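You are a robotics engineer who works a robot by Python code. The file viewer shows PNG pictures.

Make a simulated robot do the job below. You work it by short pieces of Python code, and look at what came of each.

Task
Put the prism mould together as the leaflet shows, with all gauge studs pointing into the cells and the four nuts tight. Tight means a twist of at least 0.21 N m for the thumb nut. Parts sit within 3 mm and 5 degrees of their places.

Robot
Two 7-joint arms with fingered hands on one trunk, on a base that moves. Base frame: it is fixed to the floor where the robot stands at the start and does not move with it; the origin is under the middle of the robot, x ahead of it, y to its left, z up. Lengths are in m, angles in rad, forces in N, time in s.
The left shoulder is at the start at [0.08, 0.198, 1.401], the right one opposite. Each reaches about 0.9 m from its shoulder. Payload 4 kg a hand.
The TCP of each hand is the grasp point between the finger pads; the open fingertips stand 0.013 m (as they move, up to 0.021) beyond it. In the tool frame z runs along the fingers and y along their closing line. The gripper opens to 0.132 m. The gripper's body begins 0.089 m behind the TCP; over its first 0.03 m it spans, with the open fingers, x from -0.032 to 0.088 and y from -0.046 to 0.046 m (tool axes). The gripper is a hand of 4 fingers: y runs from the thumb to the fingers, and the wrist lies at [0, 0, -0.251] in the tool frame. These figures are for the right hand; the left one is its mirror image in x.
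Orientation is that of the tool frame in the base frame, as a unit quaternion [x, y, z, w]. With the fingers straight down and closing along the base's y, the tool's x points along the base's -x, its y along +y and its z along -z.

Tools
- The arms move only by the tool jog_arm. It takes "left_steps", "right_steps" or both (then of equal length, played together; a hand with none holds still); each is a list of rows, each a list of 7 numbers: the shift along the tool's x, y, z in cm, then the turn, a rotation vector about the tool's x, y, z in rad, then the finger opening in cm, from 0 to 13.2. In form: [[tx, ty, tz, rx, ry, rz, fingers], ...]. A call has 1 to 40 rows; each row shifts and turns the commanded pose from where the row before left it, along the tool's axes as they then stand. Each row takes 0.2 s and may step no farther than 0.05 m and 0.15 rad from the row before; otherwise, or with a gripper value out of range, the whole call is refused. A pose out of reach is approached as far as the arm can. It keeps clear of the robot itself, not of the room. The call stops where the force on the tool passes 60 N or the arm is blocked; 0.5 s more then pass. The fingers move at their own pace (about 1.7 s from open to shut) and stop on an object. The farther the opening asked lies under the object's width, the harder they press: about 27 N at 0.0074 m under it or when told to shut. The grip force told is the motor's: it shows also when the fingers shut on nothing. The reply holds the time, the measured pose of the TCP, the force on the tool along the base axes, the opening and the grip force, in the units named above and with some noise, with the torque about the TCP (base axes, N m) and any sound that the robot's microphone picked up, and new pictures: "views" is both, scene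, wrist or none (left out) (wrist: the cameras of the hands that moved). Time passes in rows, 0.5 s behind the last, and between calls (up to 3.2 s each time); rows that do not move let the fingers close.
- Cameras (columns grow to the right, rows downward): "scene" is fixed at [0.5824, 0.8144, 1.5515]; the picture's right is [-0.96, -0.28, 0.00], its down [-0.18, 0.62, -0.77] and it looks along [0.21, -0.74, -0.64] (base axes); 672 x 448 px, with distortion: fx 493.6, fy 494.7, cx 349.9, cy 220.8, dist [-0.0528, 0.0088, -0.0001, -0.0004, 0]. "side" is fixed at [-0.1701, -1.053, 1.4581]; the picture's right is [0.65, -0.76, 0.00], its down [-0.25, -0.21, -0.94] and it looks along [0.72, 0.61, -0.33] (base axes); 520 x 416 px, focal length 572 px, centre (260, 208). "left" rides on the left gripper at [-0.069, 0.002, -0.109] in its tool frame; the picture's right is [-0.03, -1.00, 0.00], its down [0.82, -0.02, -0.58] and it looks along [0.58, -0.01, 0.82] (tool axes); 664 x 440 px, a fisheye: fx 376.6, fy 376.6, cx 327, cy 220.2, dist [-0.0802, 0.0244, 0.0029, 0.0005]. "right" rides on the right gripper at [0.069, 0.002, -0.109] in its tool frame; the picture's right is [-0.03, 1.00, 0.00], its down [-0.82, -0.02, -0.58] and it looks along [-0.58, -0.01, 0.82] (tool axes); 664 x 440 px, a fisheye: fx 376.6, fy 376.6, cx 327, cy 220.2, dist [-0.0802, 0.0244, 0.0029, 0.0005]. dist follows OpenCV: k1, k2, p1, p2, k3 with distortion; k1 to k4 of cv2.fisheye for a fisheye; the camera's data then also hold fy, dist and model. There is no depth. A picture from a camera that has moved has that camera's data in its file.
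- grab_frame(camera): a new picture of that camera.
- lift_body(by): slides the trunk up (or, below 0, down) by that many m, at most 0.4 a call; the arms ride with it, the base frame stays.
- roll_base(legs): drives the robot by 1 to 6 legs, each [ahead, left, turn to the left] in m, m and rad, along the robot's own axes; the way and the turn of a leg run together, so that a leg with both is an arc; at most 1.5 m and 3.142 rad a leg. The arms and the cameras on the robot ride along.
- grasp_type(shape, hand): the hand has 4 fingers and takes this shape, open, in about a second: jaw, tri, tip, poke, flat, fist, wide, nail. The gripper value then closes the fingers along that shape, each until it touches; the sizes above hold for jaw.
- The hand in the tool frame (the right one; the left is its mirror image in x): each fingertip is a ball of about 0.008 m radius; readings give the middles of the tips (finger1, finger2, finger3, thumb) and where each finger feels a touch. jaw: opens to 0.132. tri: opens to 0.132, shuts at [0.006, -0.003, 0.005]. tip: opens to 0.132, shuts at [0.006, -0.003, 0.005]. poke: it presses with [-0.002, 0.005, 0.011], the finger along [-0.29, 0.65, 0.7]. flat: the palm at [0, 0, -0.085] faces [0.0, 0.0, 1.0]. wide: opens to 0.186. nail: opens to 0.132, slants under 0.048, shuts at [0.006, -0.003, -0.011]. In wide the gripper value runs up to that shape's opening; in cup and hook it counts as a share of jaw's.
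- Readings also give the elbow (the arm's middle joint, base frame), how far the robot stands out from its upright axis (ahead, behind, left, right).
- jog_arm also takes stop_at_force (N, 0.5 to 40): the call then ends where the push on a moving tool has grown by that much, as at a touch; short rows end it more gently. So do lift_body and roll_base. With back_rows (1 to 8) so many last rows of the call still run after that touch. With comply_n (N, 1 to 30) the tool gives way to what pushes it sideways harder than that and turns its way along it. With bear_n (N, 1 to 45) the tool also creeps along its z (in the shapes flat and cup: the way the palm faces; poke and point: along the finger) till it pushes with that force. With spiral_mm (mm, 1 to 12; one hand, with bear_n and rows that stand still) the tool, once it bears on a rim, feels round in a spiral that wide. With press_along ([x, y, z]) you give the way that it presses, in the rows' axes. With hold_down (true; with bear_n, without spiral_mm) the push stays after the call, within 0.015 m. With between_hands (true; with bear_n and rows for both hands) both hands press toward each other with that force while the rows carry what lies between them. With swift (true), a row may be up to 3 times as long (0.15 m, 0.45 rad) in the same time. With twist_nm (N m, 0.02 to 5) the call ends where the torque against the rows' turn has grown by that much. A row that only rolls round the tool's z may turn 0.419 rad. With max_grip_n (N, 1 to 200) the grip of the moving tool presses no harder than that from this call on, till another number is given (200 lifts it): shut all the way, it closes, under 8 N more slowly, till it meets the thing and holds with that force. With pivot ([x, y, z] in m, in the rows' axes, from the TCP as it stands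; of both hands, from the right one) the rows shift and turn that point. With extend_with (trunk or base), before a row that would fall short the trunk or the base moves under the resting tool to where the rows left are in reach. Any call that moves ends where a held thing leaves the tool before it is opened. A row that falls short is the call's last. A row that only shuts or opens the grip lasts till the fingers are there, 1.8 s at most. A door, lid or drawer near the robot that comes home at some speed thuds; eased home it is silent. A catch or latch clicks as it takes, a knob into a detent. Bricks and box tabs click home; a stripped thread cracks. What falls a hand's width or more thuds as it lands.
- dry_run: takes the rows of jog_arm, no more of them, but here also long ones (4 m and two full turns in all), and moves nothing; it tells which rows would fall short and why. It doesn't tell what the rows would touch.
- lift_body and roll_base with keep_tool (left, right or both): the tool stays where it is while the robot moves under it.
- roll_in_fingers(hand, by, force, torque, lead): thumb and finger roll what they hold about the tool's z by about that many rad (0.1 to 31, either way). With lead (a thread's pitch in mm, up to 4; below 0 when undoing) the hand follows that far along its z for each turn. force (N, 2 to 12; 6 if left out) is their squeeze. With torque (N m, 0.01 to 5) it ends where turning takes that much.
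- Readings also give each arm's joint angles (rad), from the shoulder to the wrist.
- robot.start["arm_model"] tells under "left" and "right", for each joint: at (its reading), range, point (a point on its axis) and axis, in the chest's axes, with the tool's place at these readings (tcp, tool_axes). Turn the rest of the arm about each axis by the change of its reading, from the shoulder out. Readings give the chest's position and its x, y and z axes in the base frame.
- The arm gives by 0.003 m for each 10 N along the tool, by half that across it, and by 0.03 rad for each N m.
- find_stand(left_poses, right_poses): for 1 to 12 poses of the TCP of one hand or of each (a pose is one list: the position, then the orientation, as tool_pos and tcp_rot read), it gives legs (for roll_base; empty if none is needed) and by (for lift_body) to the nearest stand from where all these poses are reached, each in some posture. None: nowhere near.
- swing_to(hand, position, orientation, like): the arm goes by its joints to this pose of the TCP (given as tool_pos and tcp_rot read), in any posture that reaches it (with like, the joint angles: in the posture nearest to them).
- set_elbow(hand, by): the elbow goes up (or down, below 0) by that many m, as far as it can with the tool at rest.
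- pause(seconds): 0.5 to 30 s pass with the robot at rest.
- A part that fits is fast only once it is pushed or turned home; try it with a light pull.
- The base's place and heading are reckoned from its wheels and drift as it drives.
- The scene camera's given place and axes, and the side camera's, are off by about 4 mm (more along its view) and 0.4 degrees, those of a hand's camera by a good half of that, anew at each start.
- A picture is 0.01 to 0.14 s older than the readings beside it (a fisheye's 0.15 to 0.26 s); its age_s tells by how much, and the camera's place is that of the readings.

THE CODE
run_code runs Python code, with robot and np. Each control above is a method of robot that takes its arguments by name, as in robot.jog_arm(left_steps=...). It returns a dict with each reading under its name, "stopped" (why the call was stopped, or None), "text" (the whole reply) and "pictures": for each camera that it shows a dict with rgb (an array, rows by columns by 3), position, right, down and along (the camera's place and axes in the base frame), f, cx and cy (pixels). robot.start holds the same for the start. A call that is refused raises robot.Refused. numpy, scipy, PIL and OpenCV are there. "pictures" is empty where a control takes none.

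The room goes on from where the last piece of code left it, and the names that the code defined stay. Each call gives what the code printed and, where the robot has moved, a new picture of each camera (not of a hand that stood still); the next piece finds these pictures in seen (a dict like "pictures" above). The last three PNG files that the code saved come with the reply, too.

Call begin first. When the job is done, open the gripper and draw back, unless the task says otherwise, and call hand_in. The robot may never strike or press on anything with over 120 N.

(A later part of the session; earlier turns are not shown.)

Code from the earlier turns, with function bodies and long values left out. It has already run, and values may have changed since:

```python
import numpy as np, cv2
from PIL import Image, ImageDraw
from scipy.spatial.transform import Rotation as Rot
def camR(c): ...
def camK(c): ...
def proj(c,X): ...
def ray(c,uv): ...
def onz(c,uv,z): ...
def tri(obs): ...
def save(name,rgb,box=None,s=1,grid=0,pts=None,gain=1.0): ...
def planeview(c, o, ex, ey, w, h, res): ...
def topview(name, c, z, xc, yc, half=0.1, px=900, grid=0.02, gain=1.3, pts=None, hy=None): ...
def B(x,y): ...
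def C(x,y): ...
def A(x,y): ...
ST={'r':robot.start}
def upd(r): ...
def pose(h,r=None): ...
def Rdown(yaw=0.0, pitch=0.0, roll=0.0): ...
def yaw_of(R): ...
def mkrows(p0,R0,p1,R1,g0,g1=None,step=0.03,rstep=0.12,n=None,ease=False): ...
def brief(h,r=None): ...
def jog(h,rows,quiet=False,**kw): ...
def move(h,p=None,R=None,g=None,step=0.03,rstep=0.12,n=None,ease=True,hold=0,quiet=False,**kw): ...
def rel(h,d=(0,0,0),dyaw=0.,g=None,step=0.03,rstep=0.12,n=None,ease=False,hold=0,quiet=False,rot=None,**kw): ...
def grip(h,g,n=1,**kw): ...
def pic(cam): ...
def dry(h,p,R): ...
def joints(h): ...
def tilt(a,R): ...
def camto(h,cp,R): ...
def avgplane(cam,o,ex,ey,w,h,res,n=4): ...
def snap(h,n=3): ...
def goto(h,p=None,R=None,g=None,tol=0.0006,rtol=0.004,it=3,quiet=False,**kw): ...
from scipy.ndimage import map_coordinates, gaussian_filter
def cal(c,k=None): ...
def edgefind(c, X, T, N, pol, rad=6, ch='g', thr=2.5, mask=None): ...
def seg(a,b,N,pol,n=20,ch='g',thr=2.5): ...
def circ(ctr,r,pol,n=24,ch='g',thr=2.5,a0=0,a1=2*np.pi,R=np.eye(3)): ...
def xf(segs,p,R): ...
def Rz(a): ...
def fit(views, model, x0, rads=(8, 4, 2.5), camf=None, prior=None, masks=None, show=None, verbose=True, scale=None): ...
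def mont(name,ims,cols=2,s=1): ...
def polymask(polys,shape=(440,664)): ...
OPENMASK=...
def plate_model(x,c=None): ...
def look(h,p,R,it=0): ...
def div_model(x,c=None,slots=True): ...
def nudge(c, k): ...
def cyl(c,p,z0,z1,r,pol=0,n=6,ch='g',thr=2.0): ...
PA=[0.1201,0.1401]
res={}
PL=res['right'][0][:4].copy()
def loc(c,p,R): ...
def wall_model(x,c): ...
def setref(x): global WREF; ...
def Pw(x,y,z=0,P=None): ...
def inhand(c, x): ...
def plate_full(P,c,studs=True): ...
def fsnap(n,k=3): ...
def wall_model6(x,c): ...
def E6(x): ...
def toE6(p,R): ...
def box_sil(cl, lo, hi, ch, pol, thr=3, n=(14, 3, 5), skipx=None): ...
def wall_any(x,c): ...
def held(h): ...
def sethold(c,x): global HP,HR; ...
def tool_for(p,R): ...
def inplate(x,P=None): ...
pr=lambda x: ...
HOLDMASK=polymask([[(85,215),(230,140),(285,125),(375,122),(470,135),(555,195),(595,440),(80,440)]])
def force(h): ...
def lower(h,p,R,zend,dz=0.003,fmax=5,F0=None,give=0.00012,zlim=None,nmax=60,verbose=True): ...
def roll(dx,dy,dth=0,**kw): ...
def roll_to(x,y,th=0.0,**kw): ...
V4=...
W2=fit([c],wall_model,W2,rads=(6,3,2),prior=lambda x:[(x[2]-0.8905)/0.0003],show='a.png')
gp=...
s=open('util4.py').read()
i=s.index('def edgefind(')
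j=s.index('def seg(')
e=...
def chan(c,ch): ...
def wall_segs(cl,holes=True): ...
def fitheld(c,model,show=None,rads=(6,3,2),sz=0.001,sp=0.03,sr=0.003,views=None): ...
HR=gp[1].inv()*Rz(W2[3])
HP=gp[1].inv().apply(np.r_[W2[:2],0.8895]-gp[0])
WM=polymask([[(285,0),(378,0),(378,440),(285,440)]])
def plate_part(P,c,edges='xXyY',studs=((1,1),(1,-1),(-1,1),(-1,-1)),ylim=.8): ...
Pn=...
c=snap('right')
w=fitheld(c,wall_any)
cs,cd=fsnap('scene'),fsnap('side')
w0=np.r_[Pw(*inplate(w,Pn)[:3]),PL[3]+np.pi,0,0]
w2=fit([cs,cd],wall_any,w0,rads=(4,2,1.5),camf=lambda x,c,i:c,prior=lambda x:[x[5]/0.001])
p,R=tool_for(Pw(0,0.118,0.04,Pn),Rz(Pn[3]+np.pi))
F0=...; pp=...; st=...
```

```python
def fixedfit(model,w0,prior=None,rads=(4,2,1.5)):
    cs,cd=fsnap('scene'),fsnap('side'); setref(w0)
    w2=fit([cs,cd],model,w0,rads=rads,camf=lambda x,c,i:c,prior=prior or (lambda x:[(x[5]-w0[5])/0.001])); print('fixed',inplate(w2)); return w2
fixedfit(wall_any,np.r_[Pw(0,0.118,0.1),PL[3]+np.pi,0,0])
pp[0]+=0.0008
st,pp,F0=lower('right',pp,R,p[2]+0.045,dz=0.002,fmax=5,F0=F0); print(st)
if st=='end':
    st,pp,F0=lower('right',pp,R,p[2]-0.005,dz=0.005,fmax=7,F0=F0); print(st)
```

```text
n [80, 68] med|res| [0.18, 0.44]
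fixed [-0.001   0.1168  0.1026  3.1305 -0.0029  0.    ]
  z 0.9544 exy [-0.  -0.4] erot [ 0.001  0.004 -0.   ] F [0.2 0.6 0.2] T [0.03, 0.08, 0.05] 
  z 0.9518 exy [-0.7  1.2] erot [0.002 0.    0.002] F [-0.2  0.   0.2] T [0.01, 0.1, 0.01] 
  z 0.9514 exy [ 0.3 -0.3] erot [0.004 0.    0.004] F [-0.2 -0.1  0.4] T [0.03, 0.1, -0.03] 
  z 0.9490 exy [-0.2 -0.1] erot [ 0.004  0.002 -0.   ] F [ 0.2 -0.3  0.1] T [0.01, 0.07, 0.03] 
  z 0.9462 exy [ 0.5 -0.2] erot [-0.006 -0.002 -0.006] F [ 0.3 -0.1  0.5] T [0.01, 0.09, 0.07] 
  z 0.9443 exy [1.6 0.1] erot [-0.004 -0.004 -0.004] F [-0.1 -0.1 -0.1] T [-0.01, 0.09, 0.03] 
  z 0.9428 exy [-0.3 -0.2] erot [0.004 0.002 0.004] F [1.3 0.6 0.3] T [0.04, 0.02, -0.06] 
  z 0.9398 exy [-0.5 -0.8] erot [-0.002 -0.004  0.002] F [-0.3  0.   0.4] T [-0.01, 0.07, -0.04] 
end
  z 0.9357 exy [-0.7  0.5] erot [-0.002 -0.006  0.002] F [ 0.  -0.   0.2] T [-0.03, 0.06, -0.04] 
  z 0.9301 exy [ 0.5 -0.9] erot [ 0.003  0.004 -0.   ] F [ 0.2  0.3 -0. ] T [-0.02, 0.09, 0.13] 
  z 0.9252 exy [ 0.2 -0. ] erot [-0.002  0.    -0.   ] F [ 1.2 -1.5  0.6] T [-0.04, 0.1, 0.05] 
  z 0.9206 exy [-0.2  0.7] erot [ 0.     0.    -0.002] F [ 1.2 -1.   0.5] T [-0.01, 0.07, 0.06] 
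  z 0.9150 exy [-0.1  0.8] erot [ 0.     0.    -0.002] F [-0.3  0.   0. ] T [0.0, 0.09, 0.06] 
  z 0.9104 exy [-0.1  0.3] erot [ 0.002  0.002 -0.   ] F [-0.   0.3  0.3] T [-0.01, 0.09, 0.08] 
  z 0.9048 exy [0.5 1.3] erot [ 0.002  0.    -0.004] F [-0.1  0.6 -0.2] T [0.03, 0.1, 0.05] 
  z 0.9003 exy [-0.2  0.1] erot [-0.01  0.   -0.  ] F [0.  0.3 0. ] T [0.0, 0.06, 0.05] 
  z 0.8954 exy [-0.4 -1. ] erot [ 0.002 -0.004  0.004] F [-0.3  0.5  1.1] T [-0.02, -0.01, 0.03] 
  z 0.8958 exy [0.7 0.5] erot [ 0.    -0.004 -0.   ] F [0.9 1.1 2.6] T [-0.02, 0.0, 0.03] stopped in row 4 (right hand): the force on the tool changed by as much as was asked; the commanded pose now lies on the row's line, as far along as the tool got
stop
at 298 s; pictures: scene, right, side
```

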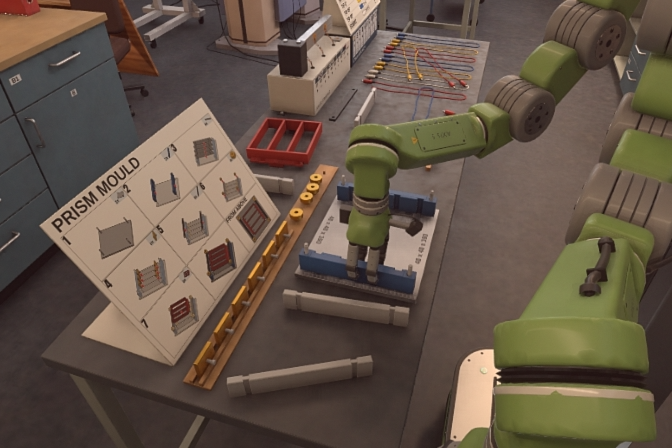

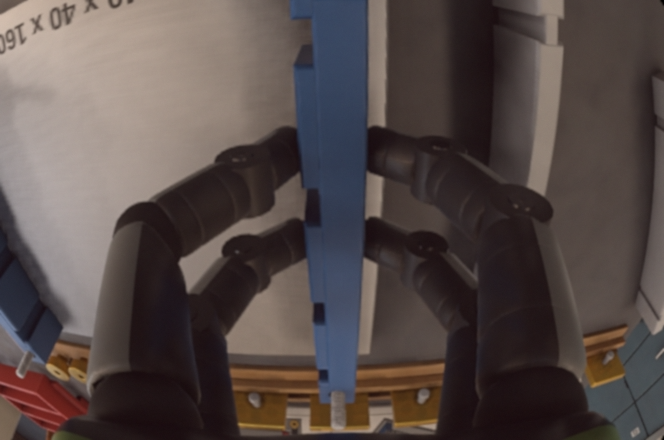

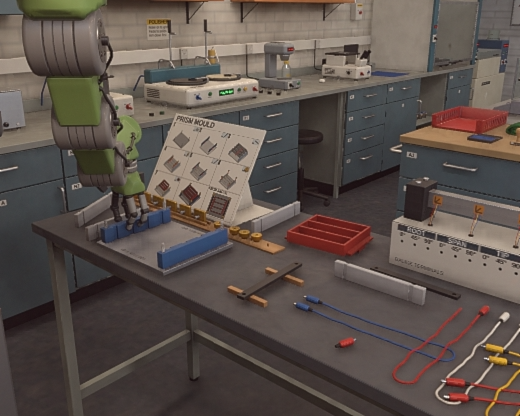

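```python
grip('right',3.4,quiet=True); grip('right',3.4,n=2,quiet=True)
rel('right',[0,0,0.10],ease=True,step=0.02,quiet=True)
grip('right',13.2,quiet=True)
V5=[look('right',[0.70,0.165,0.97],Rdown(0)),look('right',[0.79,0.165,0.97],Rdown(0)),look('right',[0.745,0.10,0.99],Rdown(-np.pi/2)),look('right',[0.72,0.055,1.02],Rdown(0)),look('right',[0.76,-0.055,0.97],Rdown(0))]
ims=[]
for c in V5:
    Pc=fit([c],lambda x,c:plate_part(x,c,'xX'+('Y' if c['position'][1]>0.15 else 'y' if c['position'][1]<-0.04 else ''),ylim=.7),Pn,rads=(6,3,2),prior=lambda x:(x-Pn)/[.003,.003,.0005,.005]*.3); print(Pc); c['P']=Pc
def pview(c,P,z,xc,yc,hx,hy,res=0.0002,grid=0.01,gain=1.3,lines=None):
    R=Rz(P[3]); o=Pw(xc+hx,yc+hy,z,P)
    rgb=planeview(c,o,R.apply([0,-1,0]),R.apply([-1,0,0]),2*hy,2*hx,res)
    rgb=np.clip(255*(rgb/255.)**(1/gain),0,255).astype(np.uint8); im=Image.fromarray(rgb); d=ImageDraw.Draw(im)
    if grid:
        xs=np.arange(np.ceil((xc-hx)/grid),np.floor((xc+hx)/grid)+1)*grid; ys=np.arange(np.ceil((yc-hy)/grid),np.floor((yc+hy)/grid)+1)*grid
        for y in ys:
            X=(yc+hy-y)/res; d.text((X-8,2),'%.0f'%(y*1000),fill=(0,255,255))
            for x in xs: Y=(xc+hx-x)/res; d.point([X,Y],fill=(0,255,255)); d.point([X+1,Y],fill=(0,255,255))
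        for x in xs: d.text((2,(xc+hx-x)/res-5),'%.0f'%(x*1000),fill=(0,255,255))
    for L in lines or []:
        d.line([((yc+hy-y)/res,(xc+hx-x)/res) for x,y in L],fill=(0,255,0))
    return im
mont('a.png',[pview(cal(V5[i]),V5[i]['P'],0.04,0,yc,0.12,0.025,res=0.00018) for i,yc in((0,.118),(1,.118),(3,.118),(3,-.118),(2,-.118),(4,-.118))],6)
```

```text
n [110] med|res| [0.1]
[ 0.7459  0.0553  0.8624 -0.0177]
n [57] med|res| [0.09]
[ 0.7459  0.0564  0.8631 -0.0173]
n [118] med|res| [0.06]
[ 0.7468  0.0558  0.8628 -0.0201]
n [76] med|res| [0.11]
[ 0.7461  0.0552  0.862  -0.0187]
n [61] med|res| [0.09]
[ 0.746   0.0575  0.8622 -0.0185]
at 320 s; pictures: scene, right, side, a.png
```

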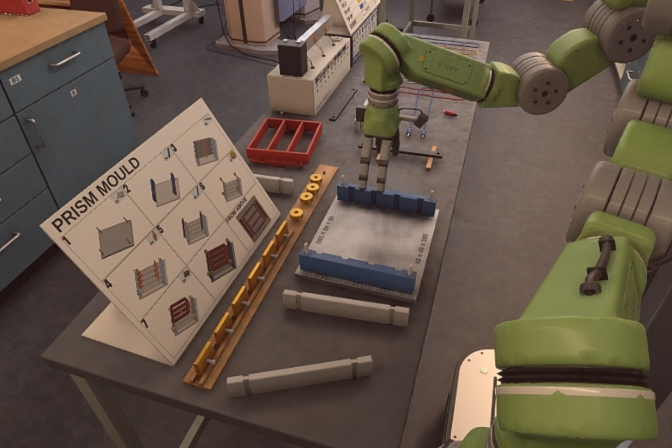

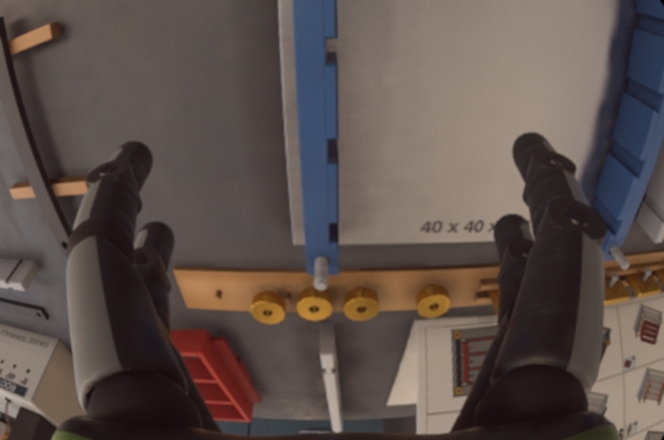

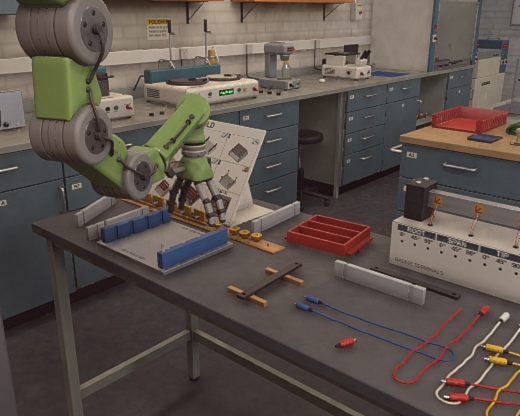

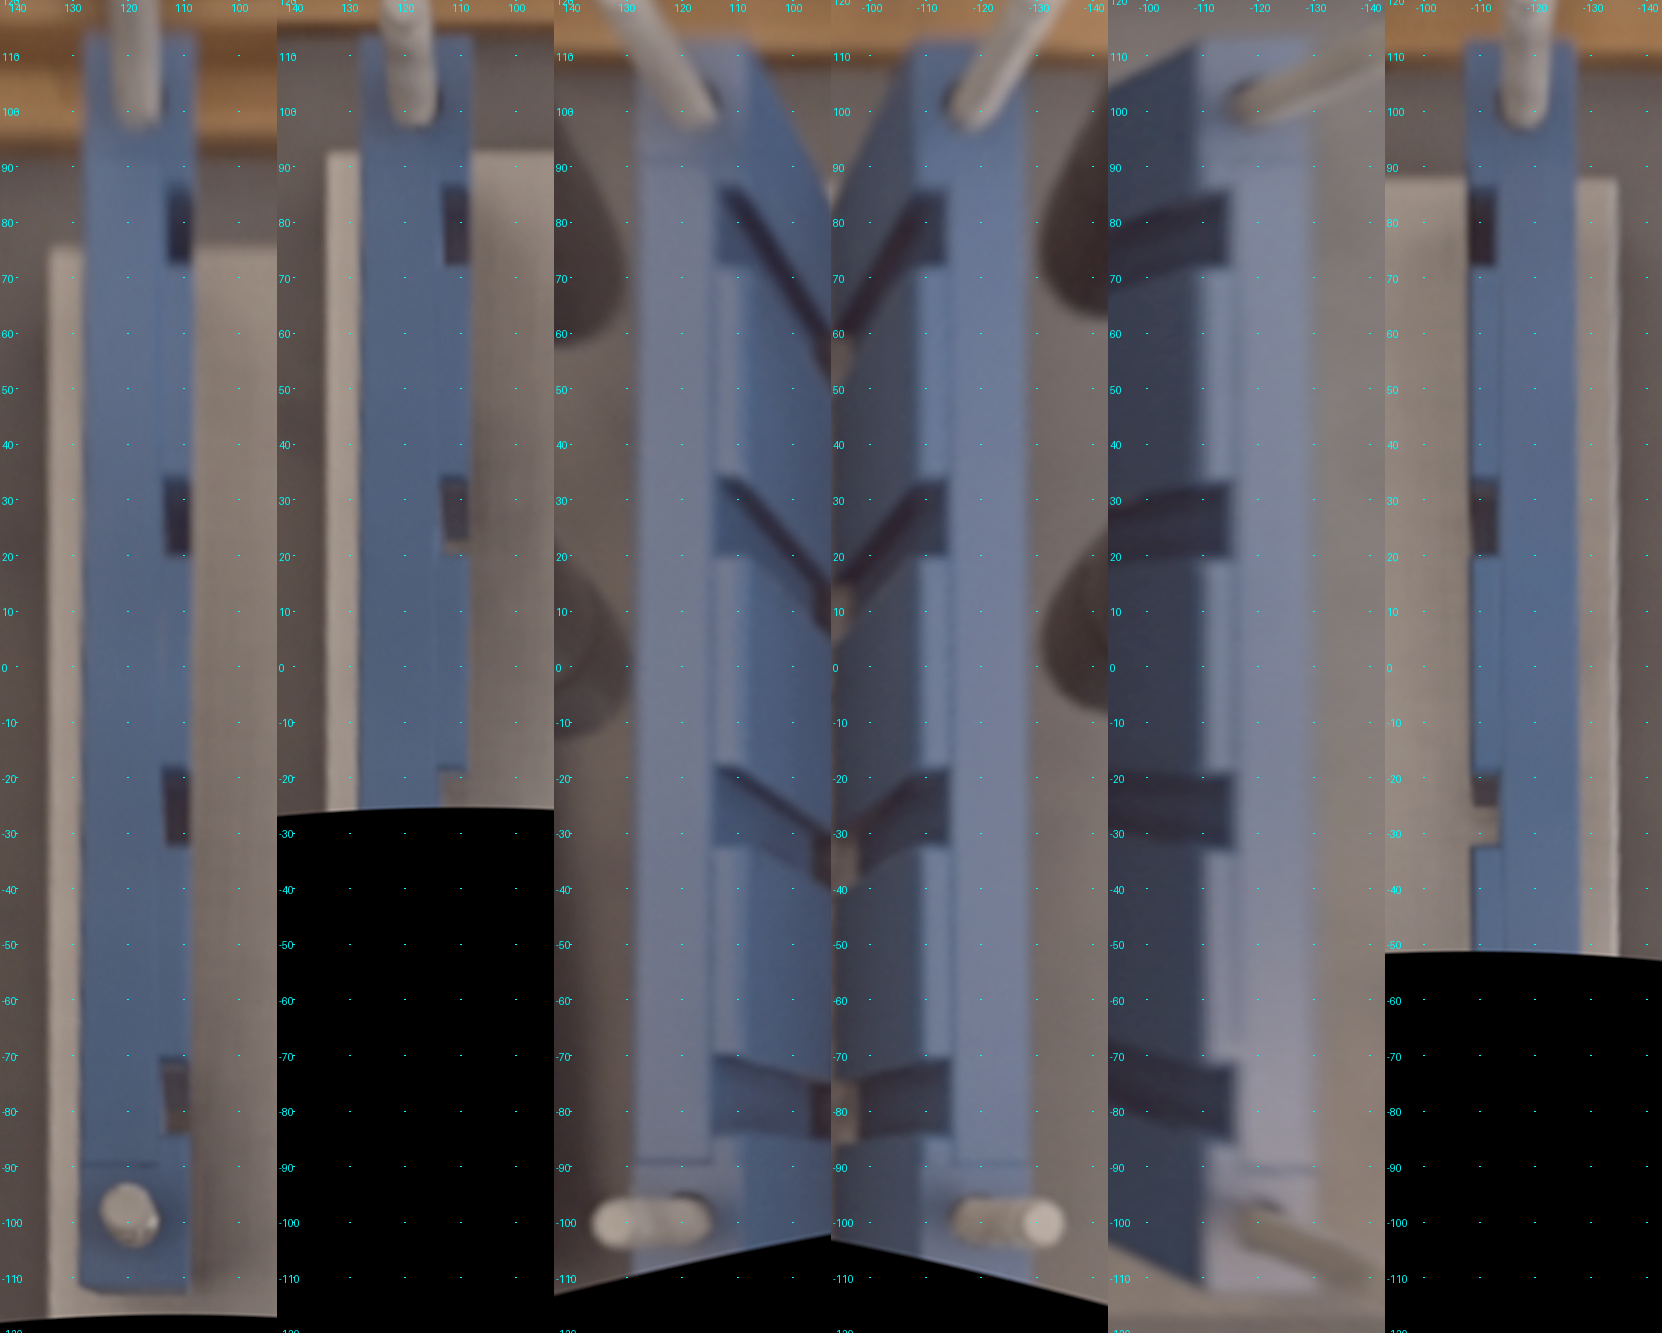

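```python
src11=r'''
DL=0.1128; DT=0.006; DN0=0.0787; DN1=0.0890
def div_segs(cl,L=None,t=None,n0=None,n1=None,pol=-1):
    L=L or DL; t=t or DT; n0=n0 or DN0; n1=n1 or DN1
    S=[]; H=0.04
    for s in(1,-1):
        vis=cl[1]*s>t+0.002
        for a,b,n in[(-0.074,0.074,36),(0.093,0.110,5),(-0.110,-0.093,5)]:
            if not vis: S.append(seg([a,s*t,0],[b,s*t,0],[0,s,0],pol,n,'g' if pol else 'c',2.5))
            else:
                S.append(seg([a,s*t,-H],[b,s*t,-H],[0,s,-1],pol,n,'g' if pol else 'c',2.5))
        if cl[0]*s<L: S.append(seg([s*L,-0.004,0],[s*L,0.004,0],[s,0,0],pol,5,'g' if pol else 'c',2.5))
        for e in(1,-1):
            if not vis:
                S.append(seg([e*n0,s*.0042,0],[e*n0,s*.0048,0],[e,0,0],-1,2,'g',2.5))
                S.append(seg([e*n1,s*.0042,0],[e*n1,s*.0048,0],[-e,0,0],-1,2,'g',2.5))
    return S
DPOL=[-1]
def div_any(x,c):
    x=np.r_[x,0,0][:6]
    return xf(div_segs(loc(c,WREF[0],WREF[1]),pol=DPOL[0]),x[:3],E6(x))
'''
open('util11.py','w').write(src11); exec(src11)
d0=[0.9035,-0.501,0.8895,np.pi/2]; setref(d0)
x=fit([V4[1]],lambda x,c:xf(div_segs(loc(c,*WREF),*x[4:8]),x[:3],Rz(x[3])),np.r_[d0,DL,DT,DN0,DN1],rads=(5,3,2),prior=lambda x:[(x[2]-0.8895)/0.0001]); print(x)
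goto('right',[0.76,-0.36,1.06],Rdown(0),it=0)
move('left',[0.70,0.45,1.06],Rdown(-np.pi+0.4),quiet=True)
c=look('left',[0.70,0.256,0.98],Rdown(-np.pi+0.078)); 
D1=[0.748,0.2565,0.8905,0.078]; setref(D1)
x=fit([c],lambda x,c:xf(div_segs(loc(c,*WREF),*x[4:8]),x[:3],Rz(x[3])),np.r_[D1,DL,DT,DN0,DN1],rads=(8,5,3,2),prior=lambda x:[(x[2]-0.8912)/0.0001],show='a.png'); print(x)
```

```text
n [111] med|res| [0.19]
[ 0.9036 -0.5016  0.8895  1.5701  0.1125  0.0058  0.0794  0.089 ]
right t 323.5 pos [ 0.7602 -0.3606  1.0608] yaw 0.3 z [ 0.002 -0.002 -1.   ] F [0.7, 0.1, 0.1] T [-0.01, 0.01, 0.02] gap 0.1319 grip 0.1 stop None
    right joints allow a turn about the tool's z of: [2.967, -3.316]
n [113] med|res| [0.13]
[0.7476 0.2571 0.8912 0.0791 0.1129 0.006  0.0789 0.0888]
at 330 s; pictures: scene, right, left, side, a.png
```

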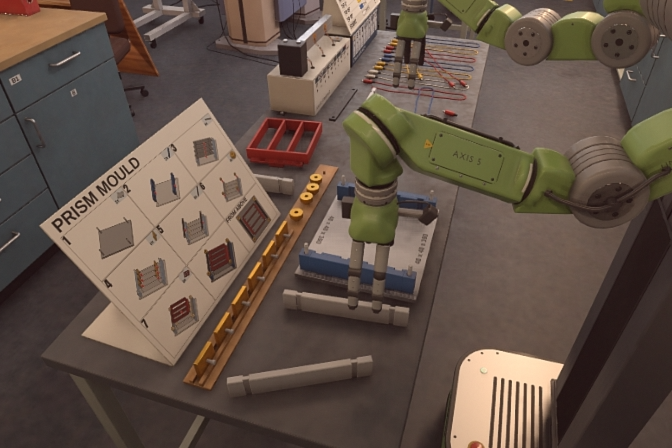

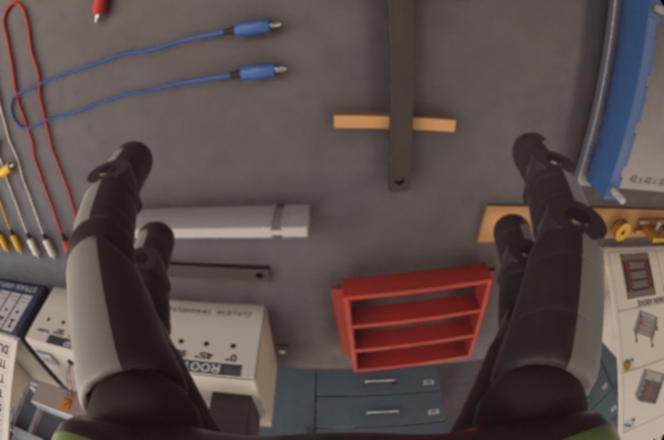

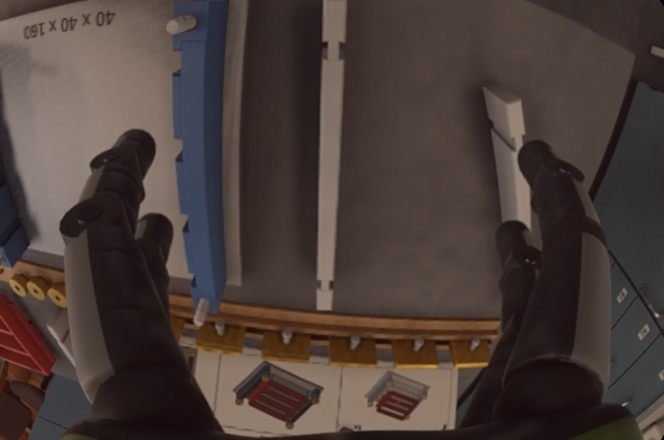

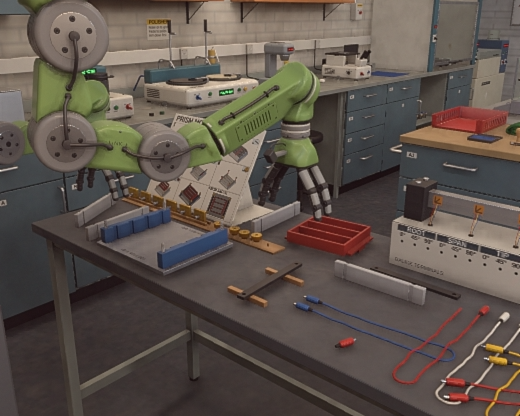

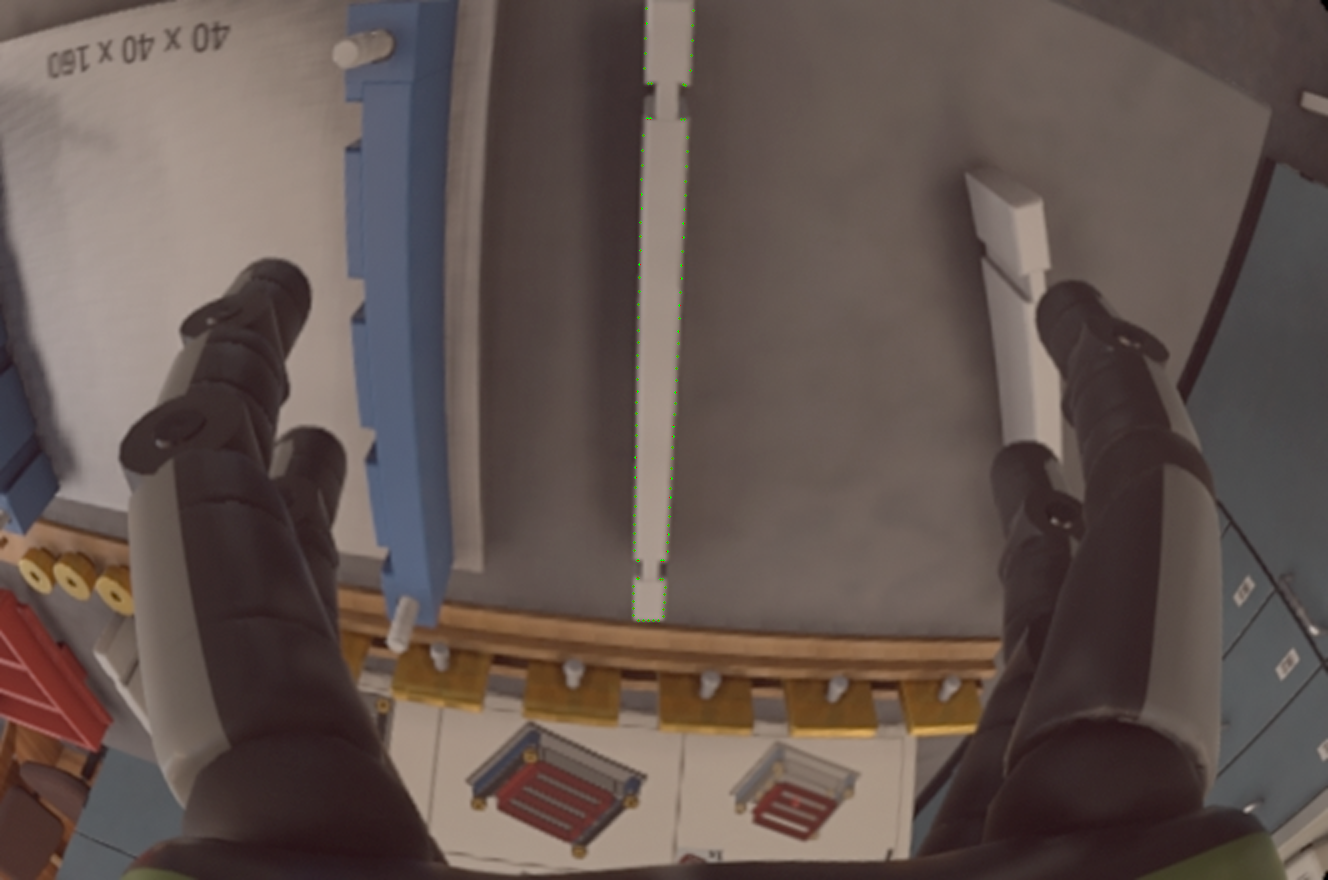

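```python
src12=r'''
NOMASK=np.zeros((440,664),bool)
ZTOP={'left':0.8912,'right':0.8897}
def fit_div_table(c,D,rads=(6,3,2),show=None):
    setref(D); c['mask']=NOMASK if ST['r'][c['cam']+'_finger_gap']<0.1 else OPENMASK
    return fit([c],div_any,D,rads=rads,prior=lambda x:[(x[2]-ZTOP[c['cam']])/0.0002],show=show)
def pick_div(h,D,yawoff,off=0.0,depth=0.007,g=2.6):
    global HP,HR
    DPOL[0]=-1
    tg=lambda D:(np.array(D[:3])+Rz(D[3]).apply([off,0,0]),Rdown(D[3]+yawoff))
    grip(h,g,quiet=True)
    p,R=tg(D); goto(h,p+[0,0,0.05],R,it=0,quiet=True); goto(h,p+[0,0,0.022],R,it=1,quiet=True)
    D=fit_div_table(snap(h),D); print('hover',D)
    p,R=tg(D); zt=ZTOP[h]-depth
    st,pp,F0=lower(h,[p[0],p[1],zt],R,zt+0.001,dz=0.01,fmax=2.5,give=0,verbose=False); print(st)
    if st!='end': return None
    for i in range(4):
        c=snap(h); D=fit_div_table(c,D,rads=(5,3,2),show='a.png'); p,R=tg(D)
        e=c['tR'].inv().apply(p-c['tp']); ea=(R*c['tR'].inv()).as_rotvec(); print('  err tool',np.round(e*1000,1),np.round(ea,3))
        if abs(e[1])<0.0006 and abs(e[0])<0.003 and np.abs(ea).max()<0.009: break
        if i<3: move(h,[p[0],p[1],zt],R,ease=False,hold=2,quiet=True)
    sethold(c,D)
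    return D
def close_lift(h,up=0.10,**kw):
    grip(h,0.0,quiet=True,**kw); grip(h,0.0,n=2)
    rel(h,[0,0,0.012],step=0.004,quiet=True); rel(h,[0,0,up-0.012],ease=True,step=0.02,hold=3)
'''
open('util12.py','w').write(src12); exec(src12)
DL=0.1128;DN0=0.079;DN1=0.0889
D1=pick_div('left',x[:4],-np.pi)
```

```text
n [89] med|res| [0.18]
hover [0.749  0.2567 0.8912 0.0795]
end
n [88] med|res| [0.2]
  err tool [-1.1 -0.6 -7.6] [-0.     0.002 -0.005]
at 344 s; pictures: scene, left, side, a.png
```

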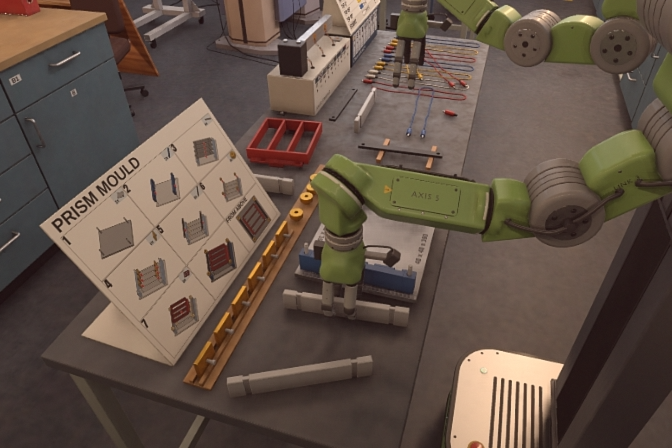

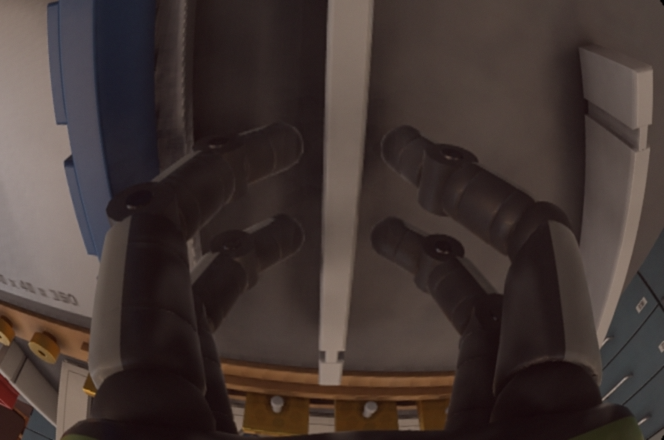

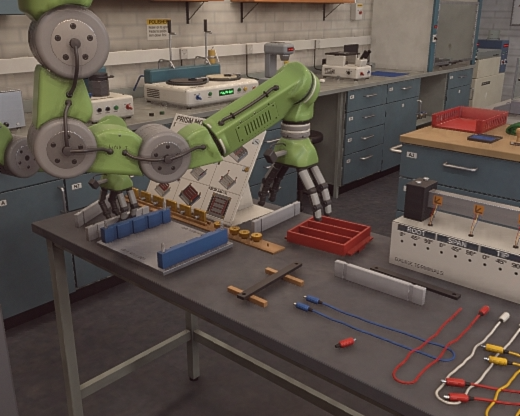

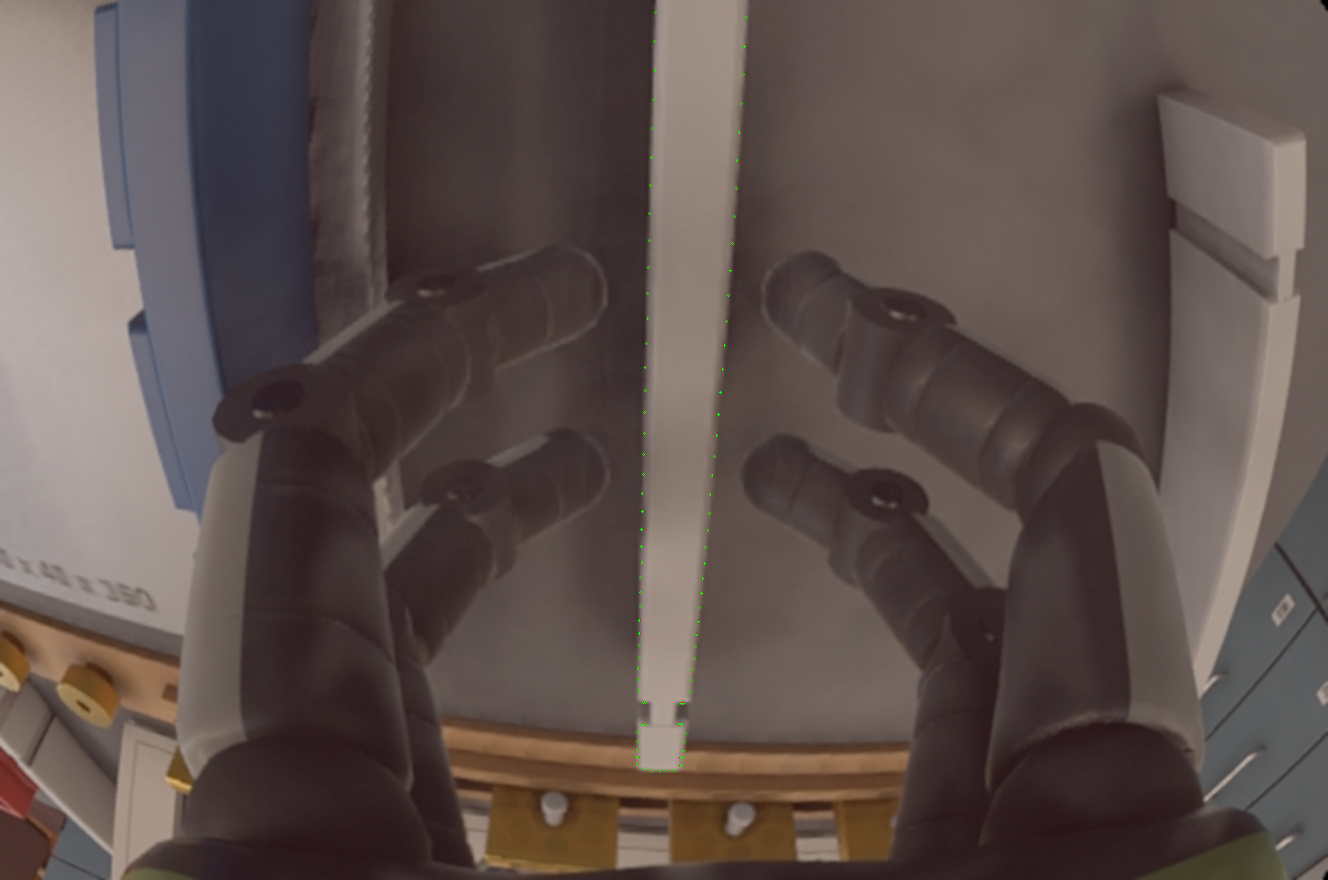

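```python
close_lift('left',0.12)
c=snap('left'); c['mask']=NOMASK
w=fitheld(c,div_any); sethold(c,w); print(w,HP,HR.as_euler('ZYX'))
PLl=res['left'][0][:4].copy()
p,R=tool_for(Pw(0.079,0,0.04+0.04+0.012,PLl),Rz(PLl[3]+np.pi/2))
move('left',[p[0],p[1],1.01],R,step=0.02,rstep=0.09,quiet=True)
goto('left',p,R,it=1); upd(robot.pause(seconds=0.5))
c=snap('left'); cc=cal(c)
w0=toE6(*held('left')); setref(w0)
pts=np.vstack([s['X'] for s in plate_part(PLl,cc)+div_any(w0,cc)])
save('a.png',c['rgb'],s=2,gain=1.3,pts=proj(cc,pts[::2]),grid=40)
```

```text
left t 346.8 pos [0.7484 0.2559 0.8826] yaw -175.4 z [ 0.  0. -1.] F [0.4, 1.5, -0.7] T [0.0, 0.09, 0.02] gap 0.0087 grip 26.7 stop None
    left_touch: [[-0.018, 0.0067, 0.004], [0.0174, 0.0073, 0.0042], [0.0179, -0.0051, 0.0037], [-0.0182, -0.0047, 0.0037]]
    left joints allow a turn about the tool's z of: [2.094, -4.014]
left t 351.1 pos [0.7497 0.2562 1.0049] yaw -175.3 z [ 0.002  0.    -1.   ] F [-0.1, -0.1, -7.8] T [0.01, 0.0, -0.03] gap 0.0087 grip 26.9 stop None
    left_touch: [[-0.0178, 0.0072, 0.0036], [0.018, 0.0063, 0.0044], [0.0185, -0.0052, 0.0049], [-0.018, -0.0049, 0.004]]
    left joints allow a turn about the tool's z of: [2.618, -3.84]
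n [1] med|res| [0.0]
[ 1.003   0.2725  1.0125  0.102   0.     -0.    ] [ 0.2538  0.0046 -0.0071] [-0.02   -0.002  -3.1415]
left t 359.5 pos [ 0.8135 -0.2     0.9497] yaw -91.9 z [ 0.003  0.006 -1.   ] F [0.1, -0.5, -8.4] T [0.03, -0.02, 0.0] gap 0.0087 grip 27.2 stop None
    left_touch: [[-0.0188, 0.0074, 0.0042], [0.0181, 0.0066, 0.004], [0.0191, -0.0052, 0.0036], [-0.0175, -0.0049, 0.0042]]
    left joints allow a turn about the tool's z of: [4.363, -1.745]
at 360 s; pictures: scene, left, side, a.png
```

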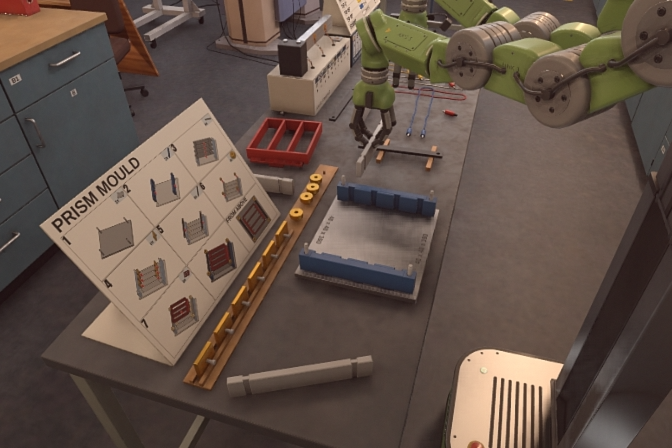

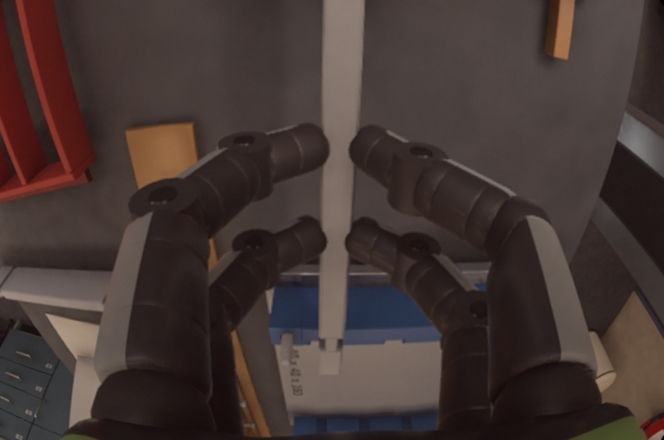

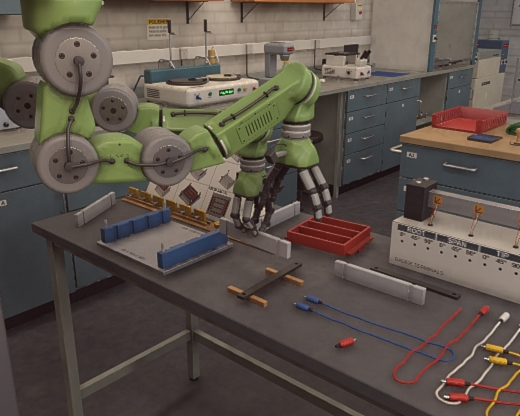

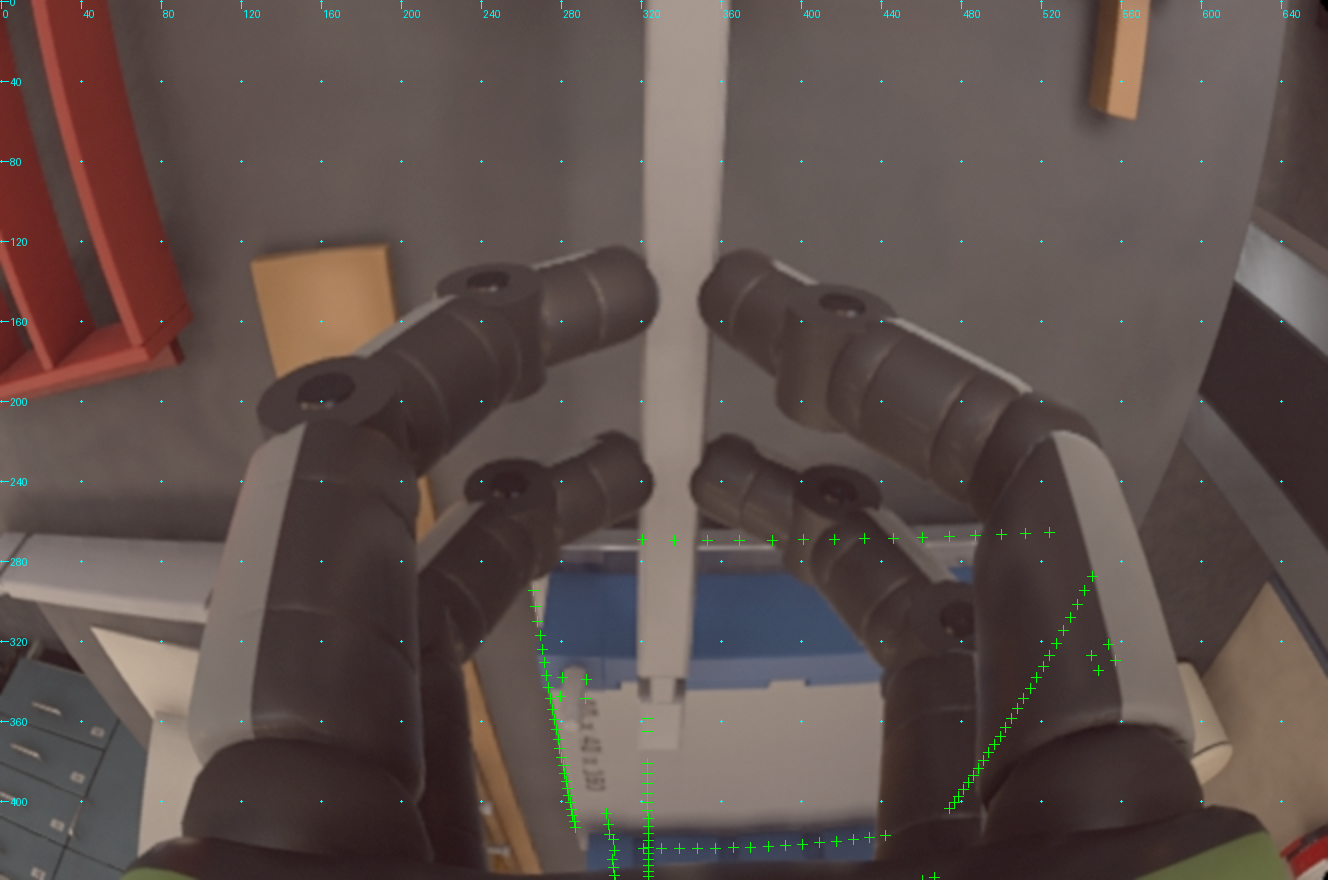

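```python
HP=np.array([0.001,-0.0005,-0.002]); HR=Rot.from_euler('ZYX',[0,0,np.pi])
DIVMASK=polymask([[(215,135),(300,118),(335,125),(335,170),(300,175),(290,215),(330,215),(330,262),(215,330)],[(345,122),(385,120),(445,145),(480,330),(342,262),(342,215),(380,212),(380,175),(345,170)]])
def meas(c,show=None):
    c['mask']=DIVMASK; DPOL[0]=0
    w0=toE6(*held('left')); setref(w0)
    w=fit([c],div_any,w0,rads=(10,6,3,2),prior=lambda x:np.r_[(x[:3]-w0[:3])/[0.003,0.001,0.005],(x[4]-w0[4])/0.05,(x[5]-w0[5])/0.003],show=show)
    print(c['tR'].inv().apply(w[:3]-c['tp']),(c['tR'].inv()*E6(w)).as_euler('ZYX')); return w
w=meas(c,'a.png')
upd(robot.pause(seconds=0.5)); c2=snap('left'); w=meas(c2); print(ST['r']['t'])
```

```text
n [61] med|res| [0.18]
[ 0.0011 -0.0018  0.0013] [-0.003   0.018  -3.1416]
n [63] med|res| [0.24]
[ 0.0011 -0.0018  0.0014] [-0.003   0.0187 -3.1415]
360.5
at 361 s; pictures: scene, side, a.png
```

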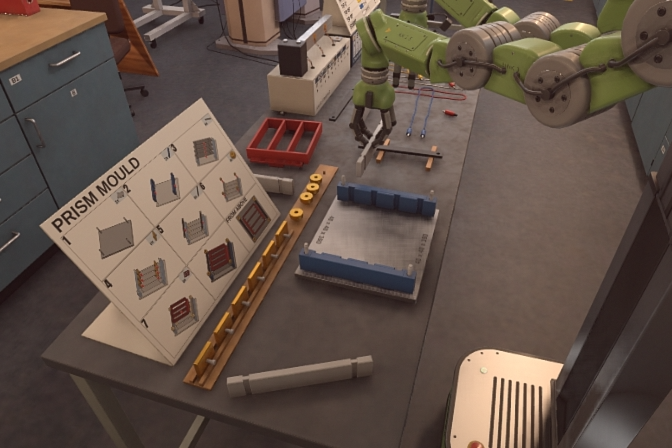

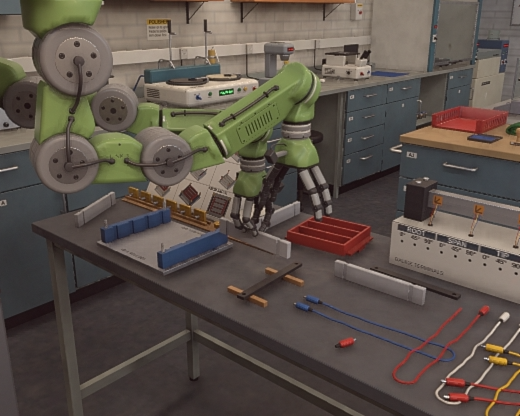

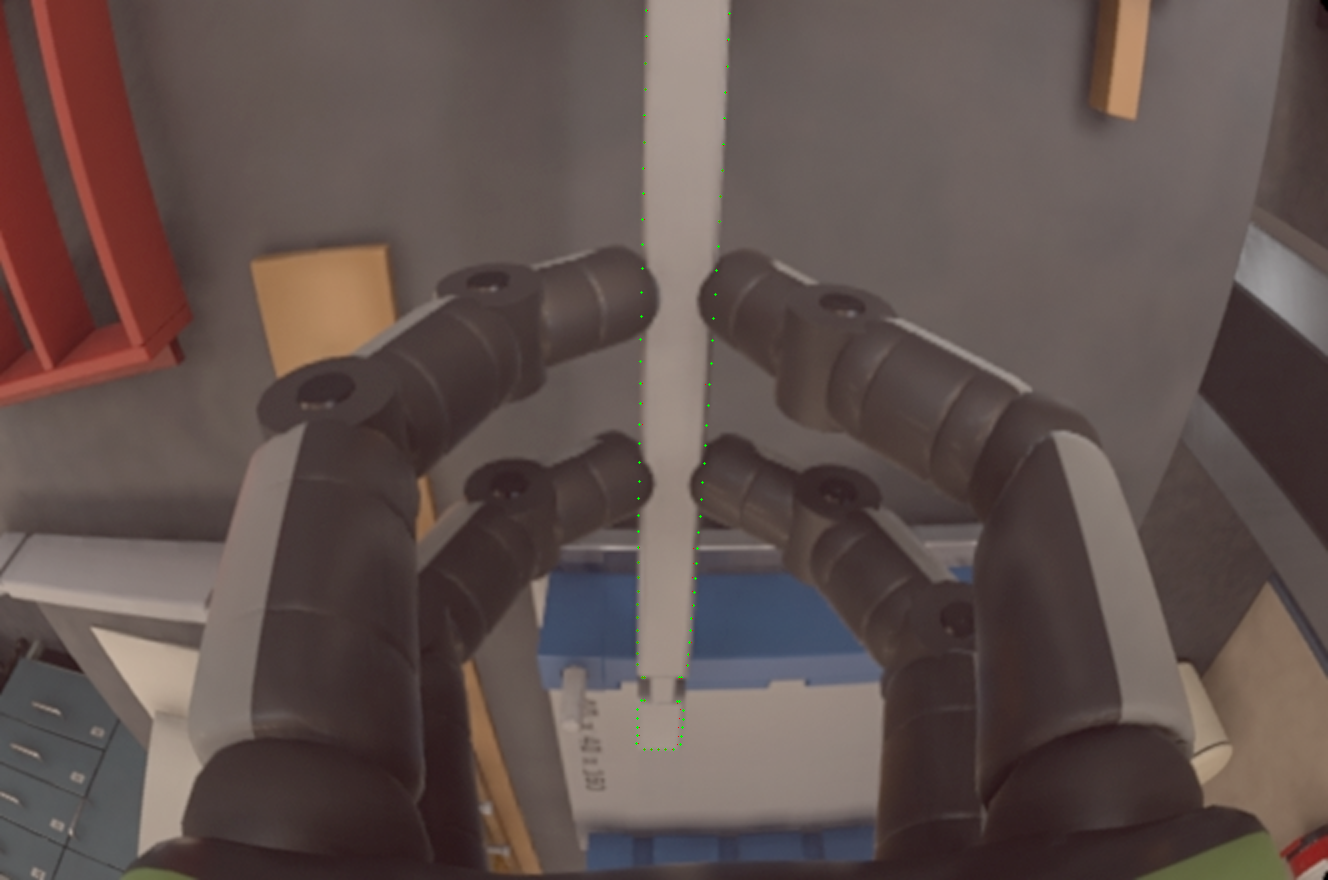

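```python
def pathrows(h,poses,g):
    p0,R0=pose(h); rows=[]
    for p,R in poses:
        rows.append([float(v) for v in list(R0.inv().apply(p-p0)*100)+list((R0.inv()*R).as_rotvec())+[g]]); p0,R0=np.array(p),R
    return rows
p0,R0=pose('left'); N=20; ps=[]
Rend=Rdown(-np.pi); rv=(R0.inv()*Rend).as_rotvec(); print(rv)
for i in range(1,N+1):
    u=i/N; s=0.5-0.5*np.cos(np.pi*u)
    zb=np.interp(u,[0,0.1,0.45,0.7,1.0],[0.9084,0.903,0.878,0.876,0.860])
    ps.append((np.array([p0[0]-0.045*s,p0[1]+0.035*s*s,p0[2]+zb-0.9084]),R0*Rot.from_rotvec(rv*s)))
r=jog('left',pathrows('left',ps,0.0))
if not r['stopped']:
    r=rel('left',[0,0,-0.016],step=0.003,stop_at_force=7)
```

```text
[-0.0022 -0.0066  1.5368]
left t 364.9 pos [ 0.7673 -0.1653  0.9035] yaw 179.8 z [-0.006 -0.006 -1.   ] F [0.7, -0.7, -7.4] T [0.02, -0.02, 0.03] gap 0.0087 grip 27.2 stop None
    left_touch: [[-0.0178, 0.0067, 0.0049], [0.0178, 0.0067, 0.0045], [0.0186, -0.0044, 0.0027], [-0.0174, -0.0049, 0.0043]]
    left joints allow a turn about the tool's z of: [2.793, -3.316]
left t 366.7 pos [ 0.7655 -0.1653  0.8922] yaw 179.8 z [-0.008 -0.004 -1.   ] F [1.8, 0.5, -5.3] T [0.02, 0.12, 0.0] gap 0.0086 grip 27.3 stop stopped in row 6 (left hand): the force on the tool changed by as much as was asked; the commanded pose now lies on the row's line, as far along as the tool got
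    left_touch: [[-0.0176, 0.0071, 0.0048], [0.0186, 0.0072, 0.0036], [0.0184, -0.0046, 0.0039], [-0.0182, -0.0047, 0.0043]]
    left joints allow a turn about the tool's z of: [2.793, -3.316]
    stopped in row 6 (left hand): the force on the tool changed by as much as was asked; the commanded pose now lies on the row's line, as far along as the tool got
at 367 s; pictures: scene, left, side
```

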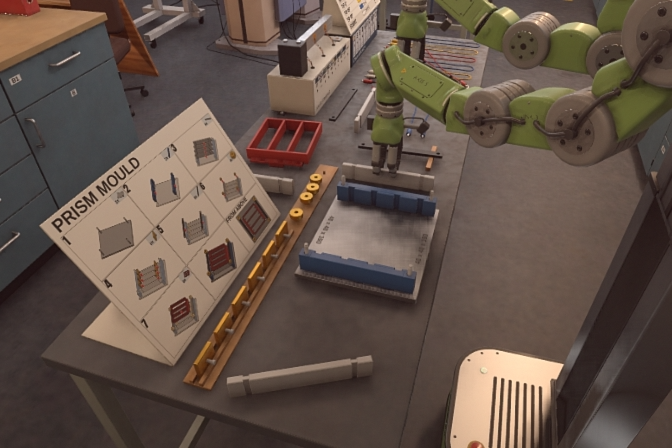

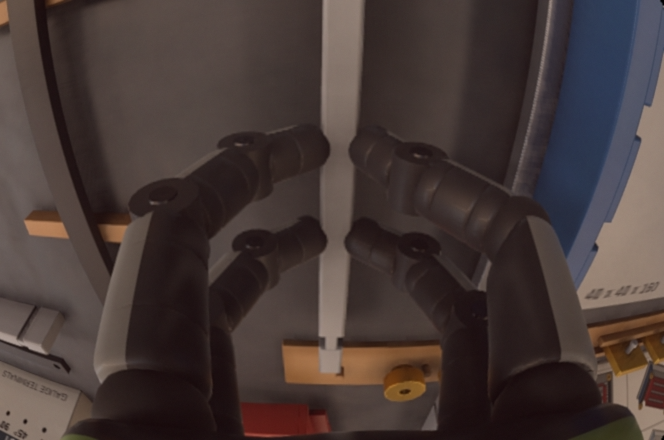

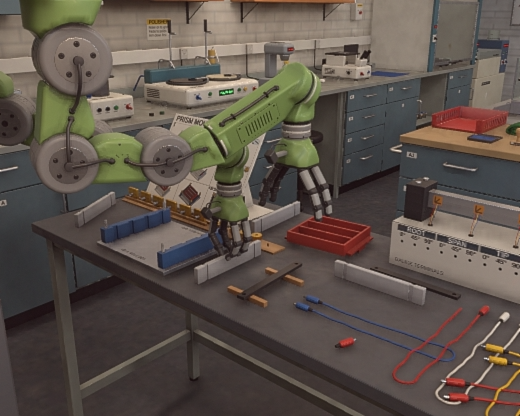

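```python
for i in range(5):
    r=rel('left',[0,0,-0.001],hold=3,quiet=True); print(pose('left')[0],force('left'),r['left_wrist_torque'])
    if force('left')[2]>1: break
c=snap('left'); w=meas(c); print(w)
grip('left',2.6,quiet=True); grip('left',2.6,n=3)
c=snap('left'); DPOL[0]=-1
D1=fit_div_table(c,np.r_[w[:2],0.8912,w[3]],rads=(8,4,2),show='a.png'); print(D1)
```

```text
[ 0.7651 -0.1648  0.8923] [ 0.2   0.07 -5.47] [0.01, 0.13, 0.05]
[ 0.7657 -0.1648  0.8921] [ 0.02 -0.91 -3.17] [-0.01, 0.15, -0.03]
[ 0.7657 -0.165   0.8919] [0.36 0.16 1.34] [0.0, 0.15, 0.01]
n [69] med|res| [0.17]
[0.0008 0.0006 0.0025] [-0.0073  0.0078  3.1416]
[ 0.7665 -0.1656  0.8894  0.0033  0.0003 -0.006 ]
left t 372.3 pos [ 0.7647 -0.1644  0.8928] yaw 179.8 z [-0.01  -0.002 -1.   ] F [-0.6, -0.5, 0.0] T [-0.01, -0.01, 0.03] gap 0.0248 grip 0.0 stop None
    left joints allow a turn about the tool's z of: [2.793, -3.316]
n [83] med|res| [0.22]
[ 0.7646 -0.1639  0.8912  0.0031]
at 372 s; pictures: scene, left, side, a.png
```

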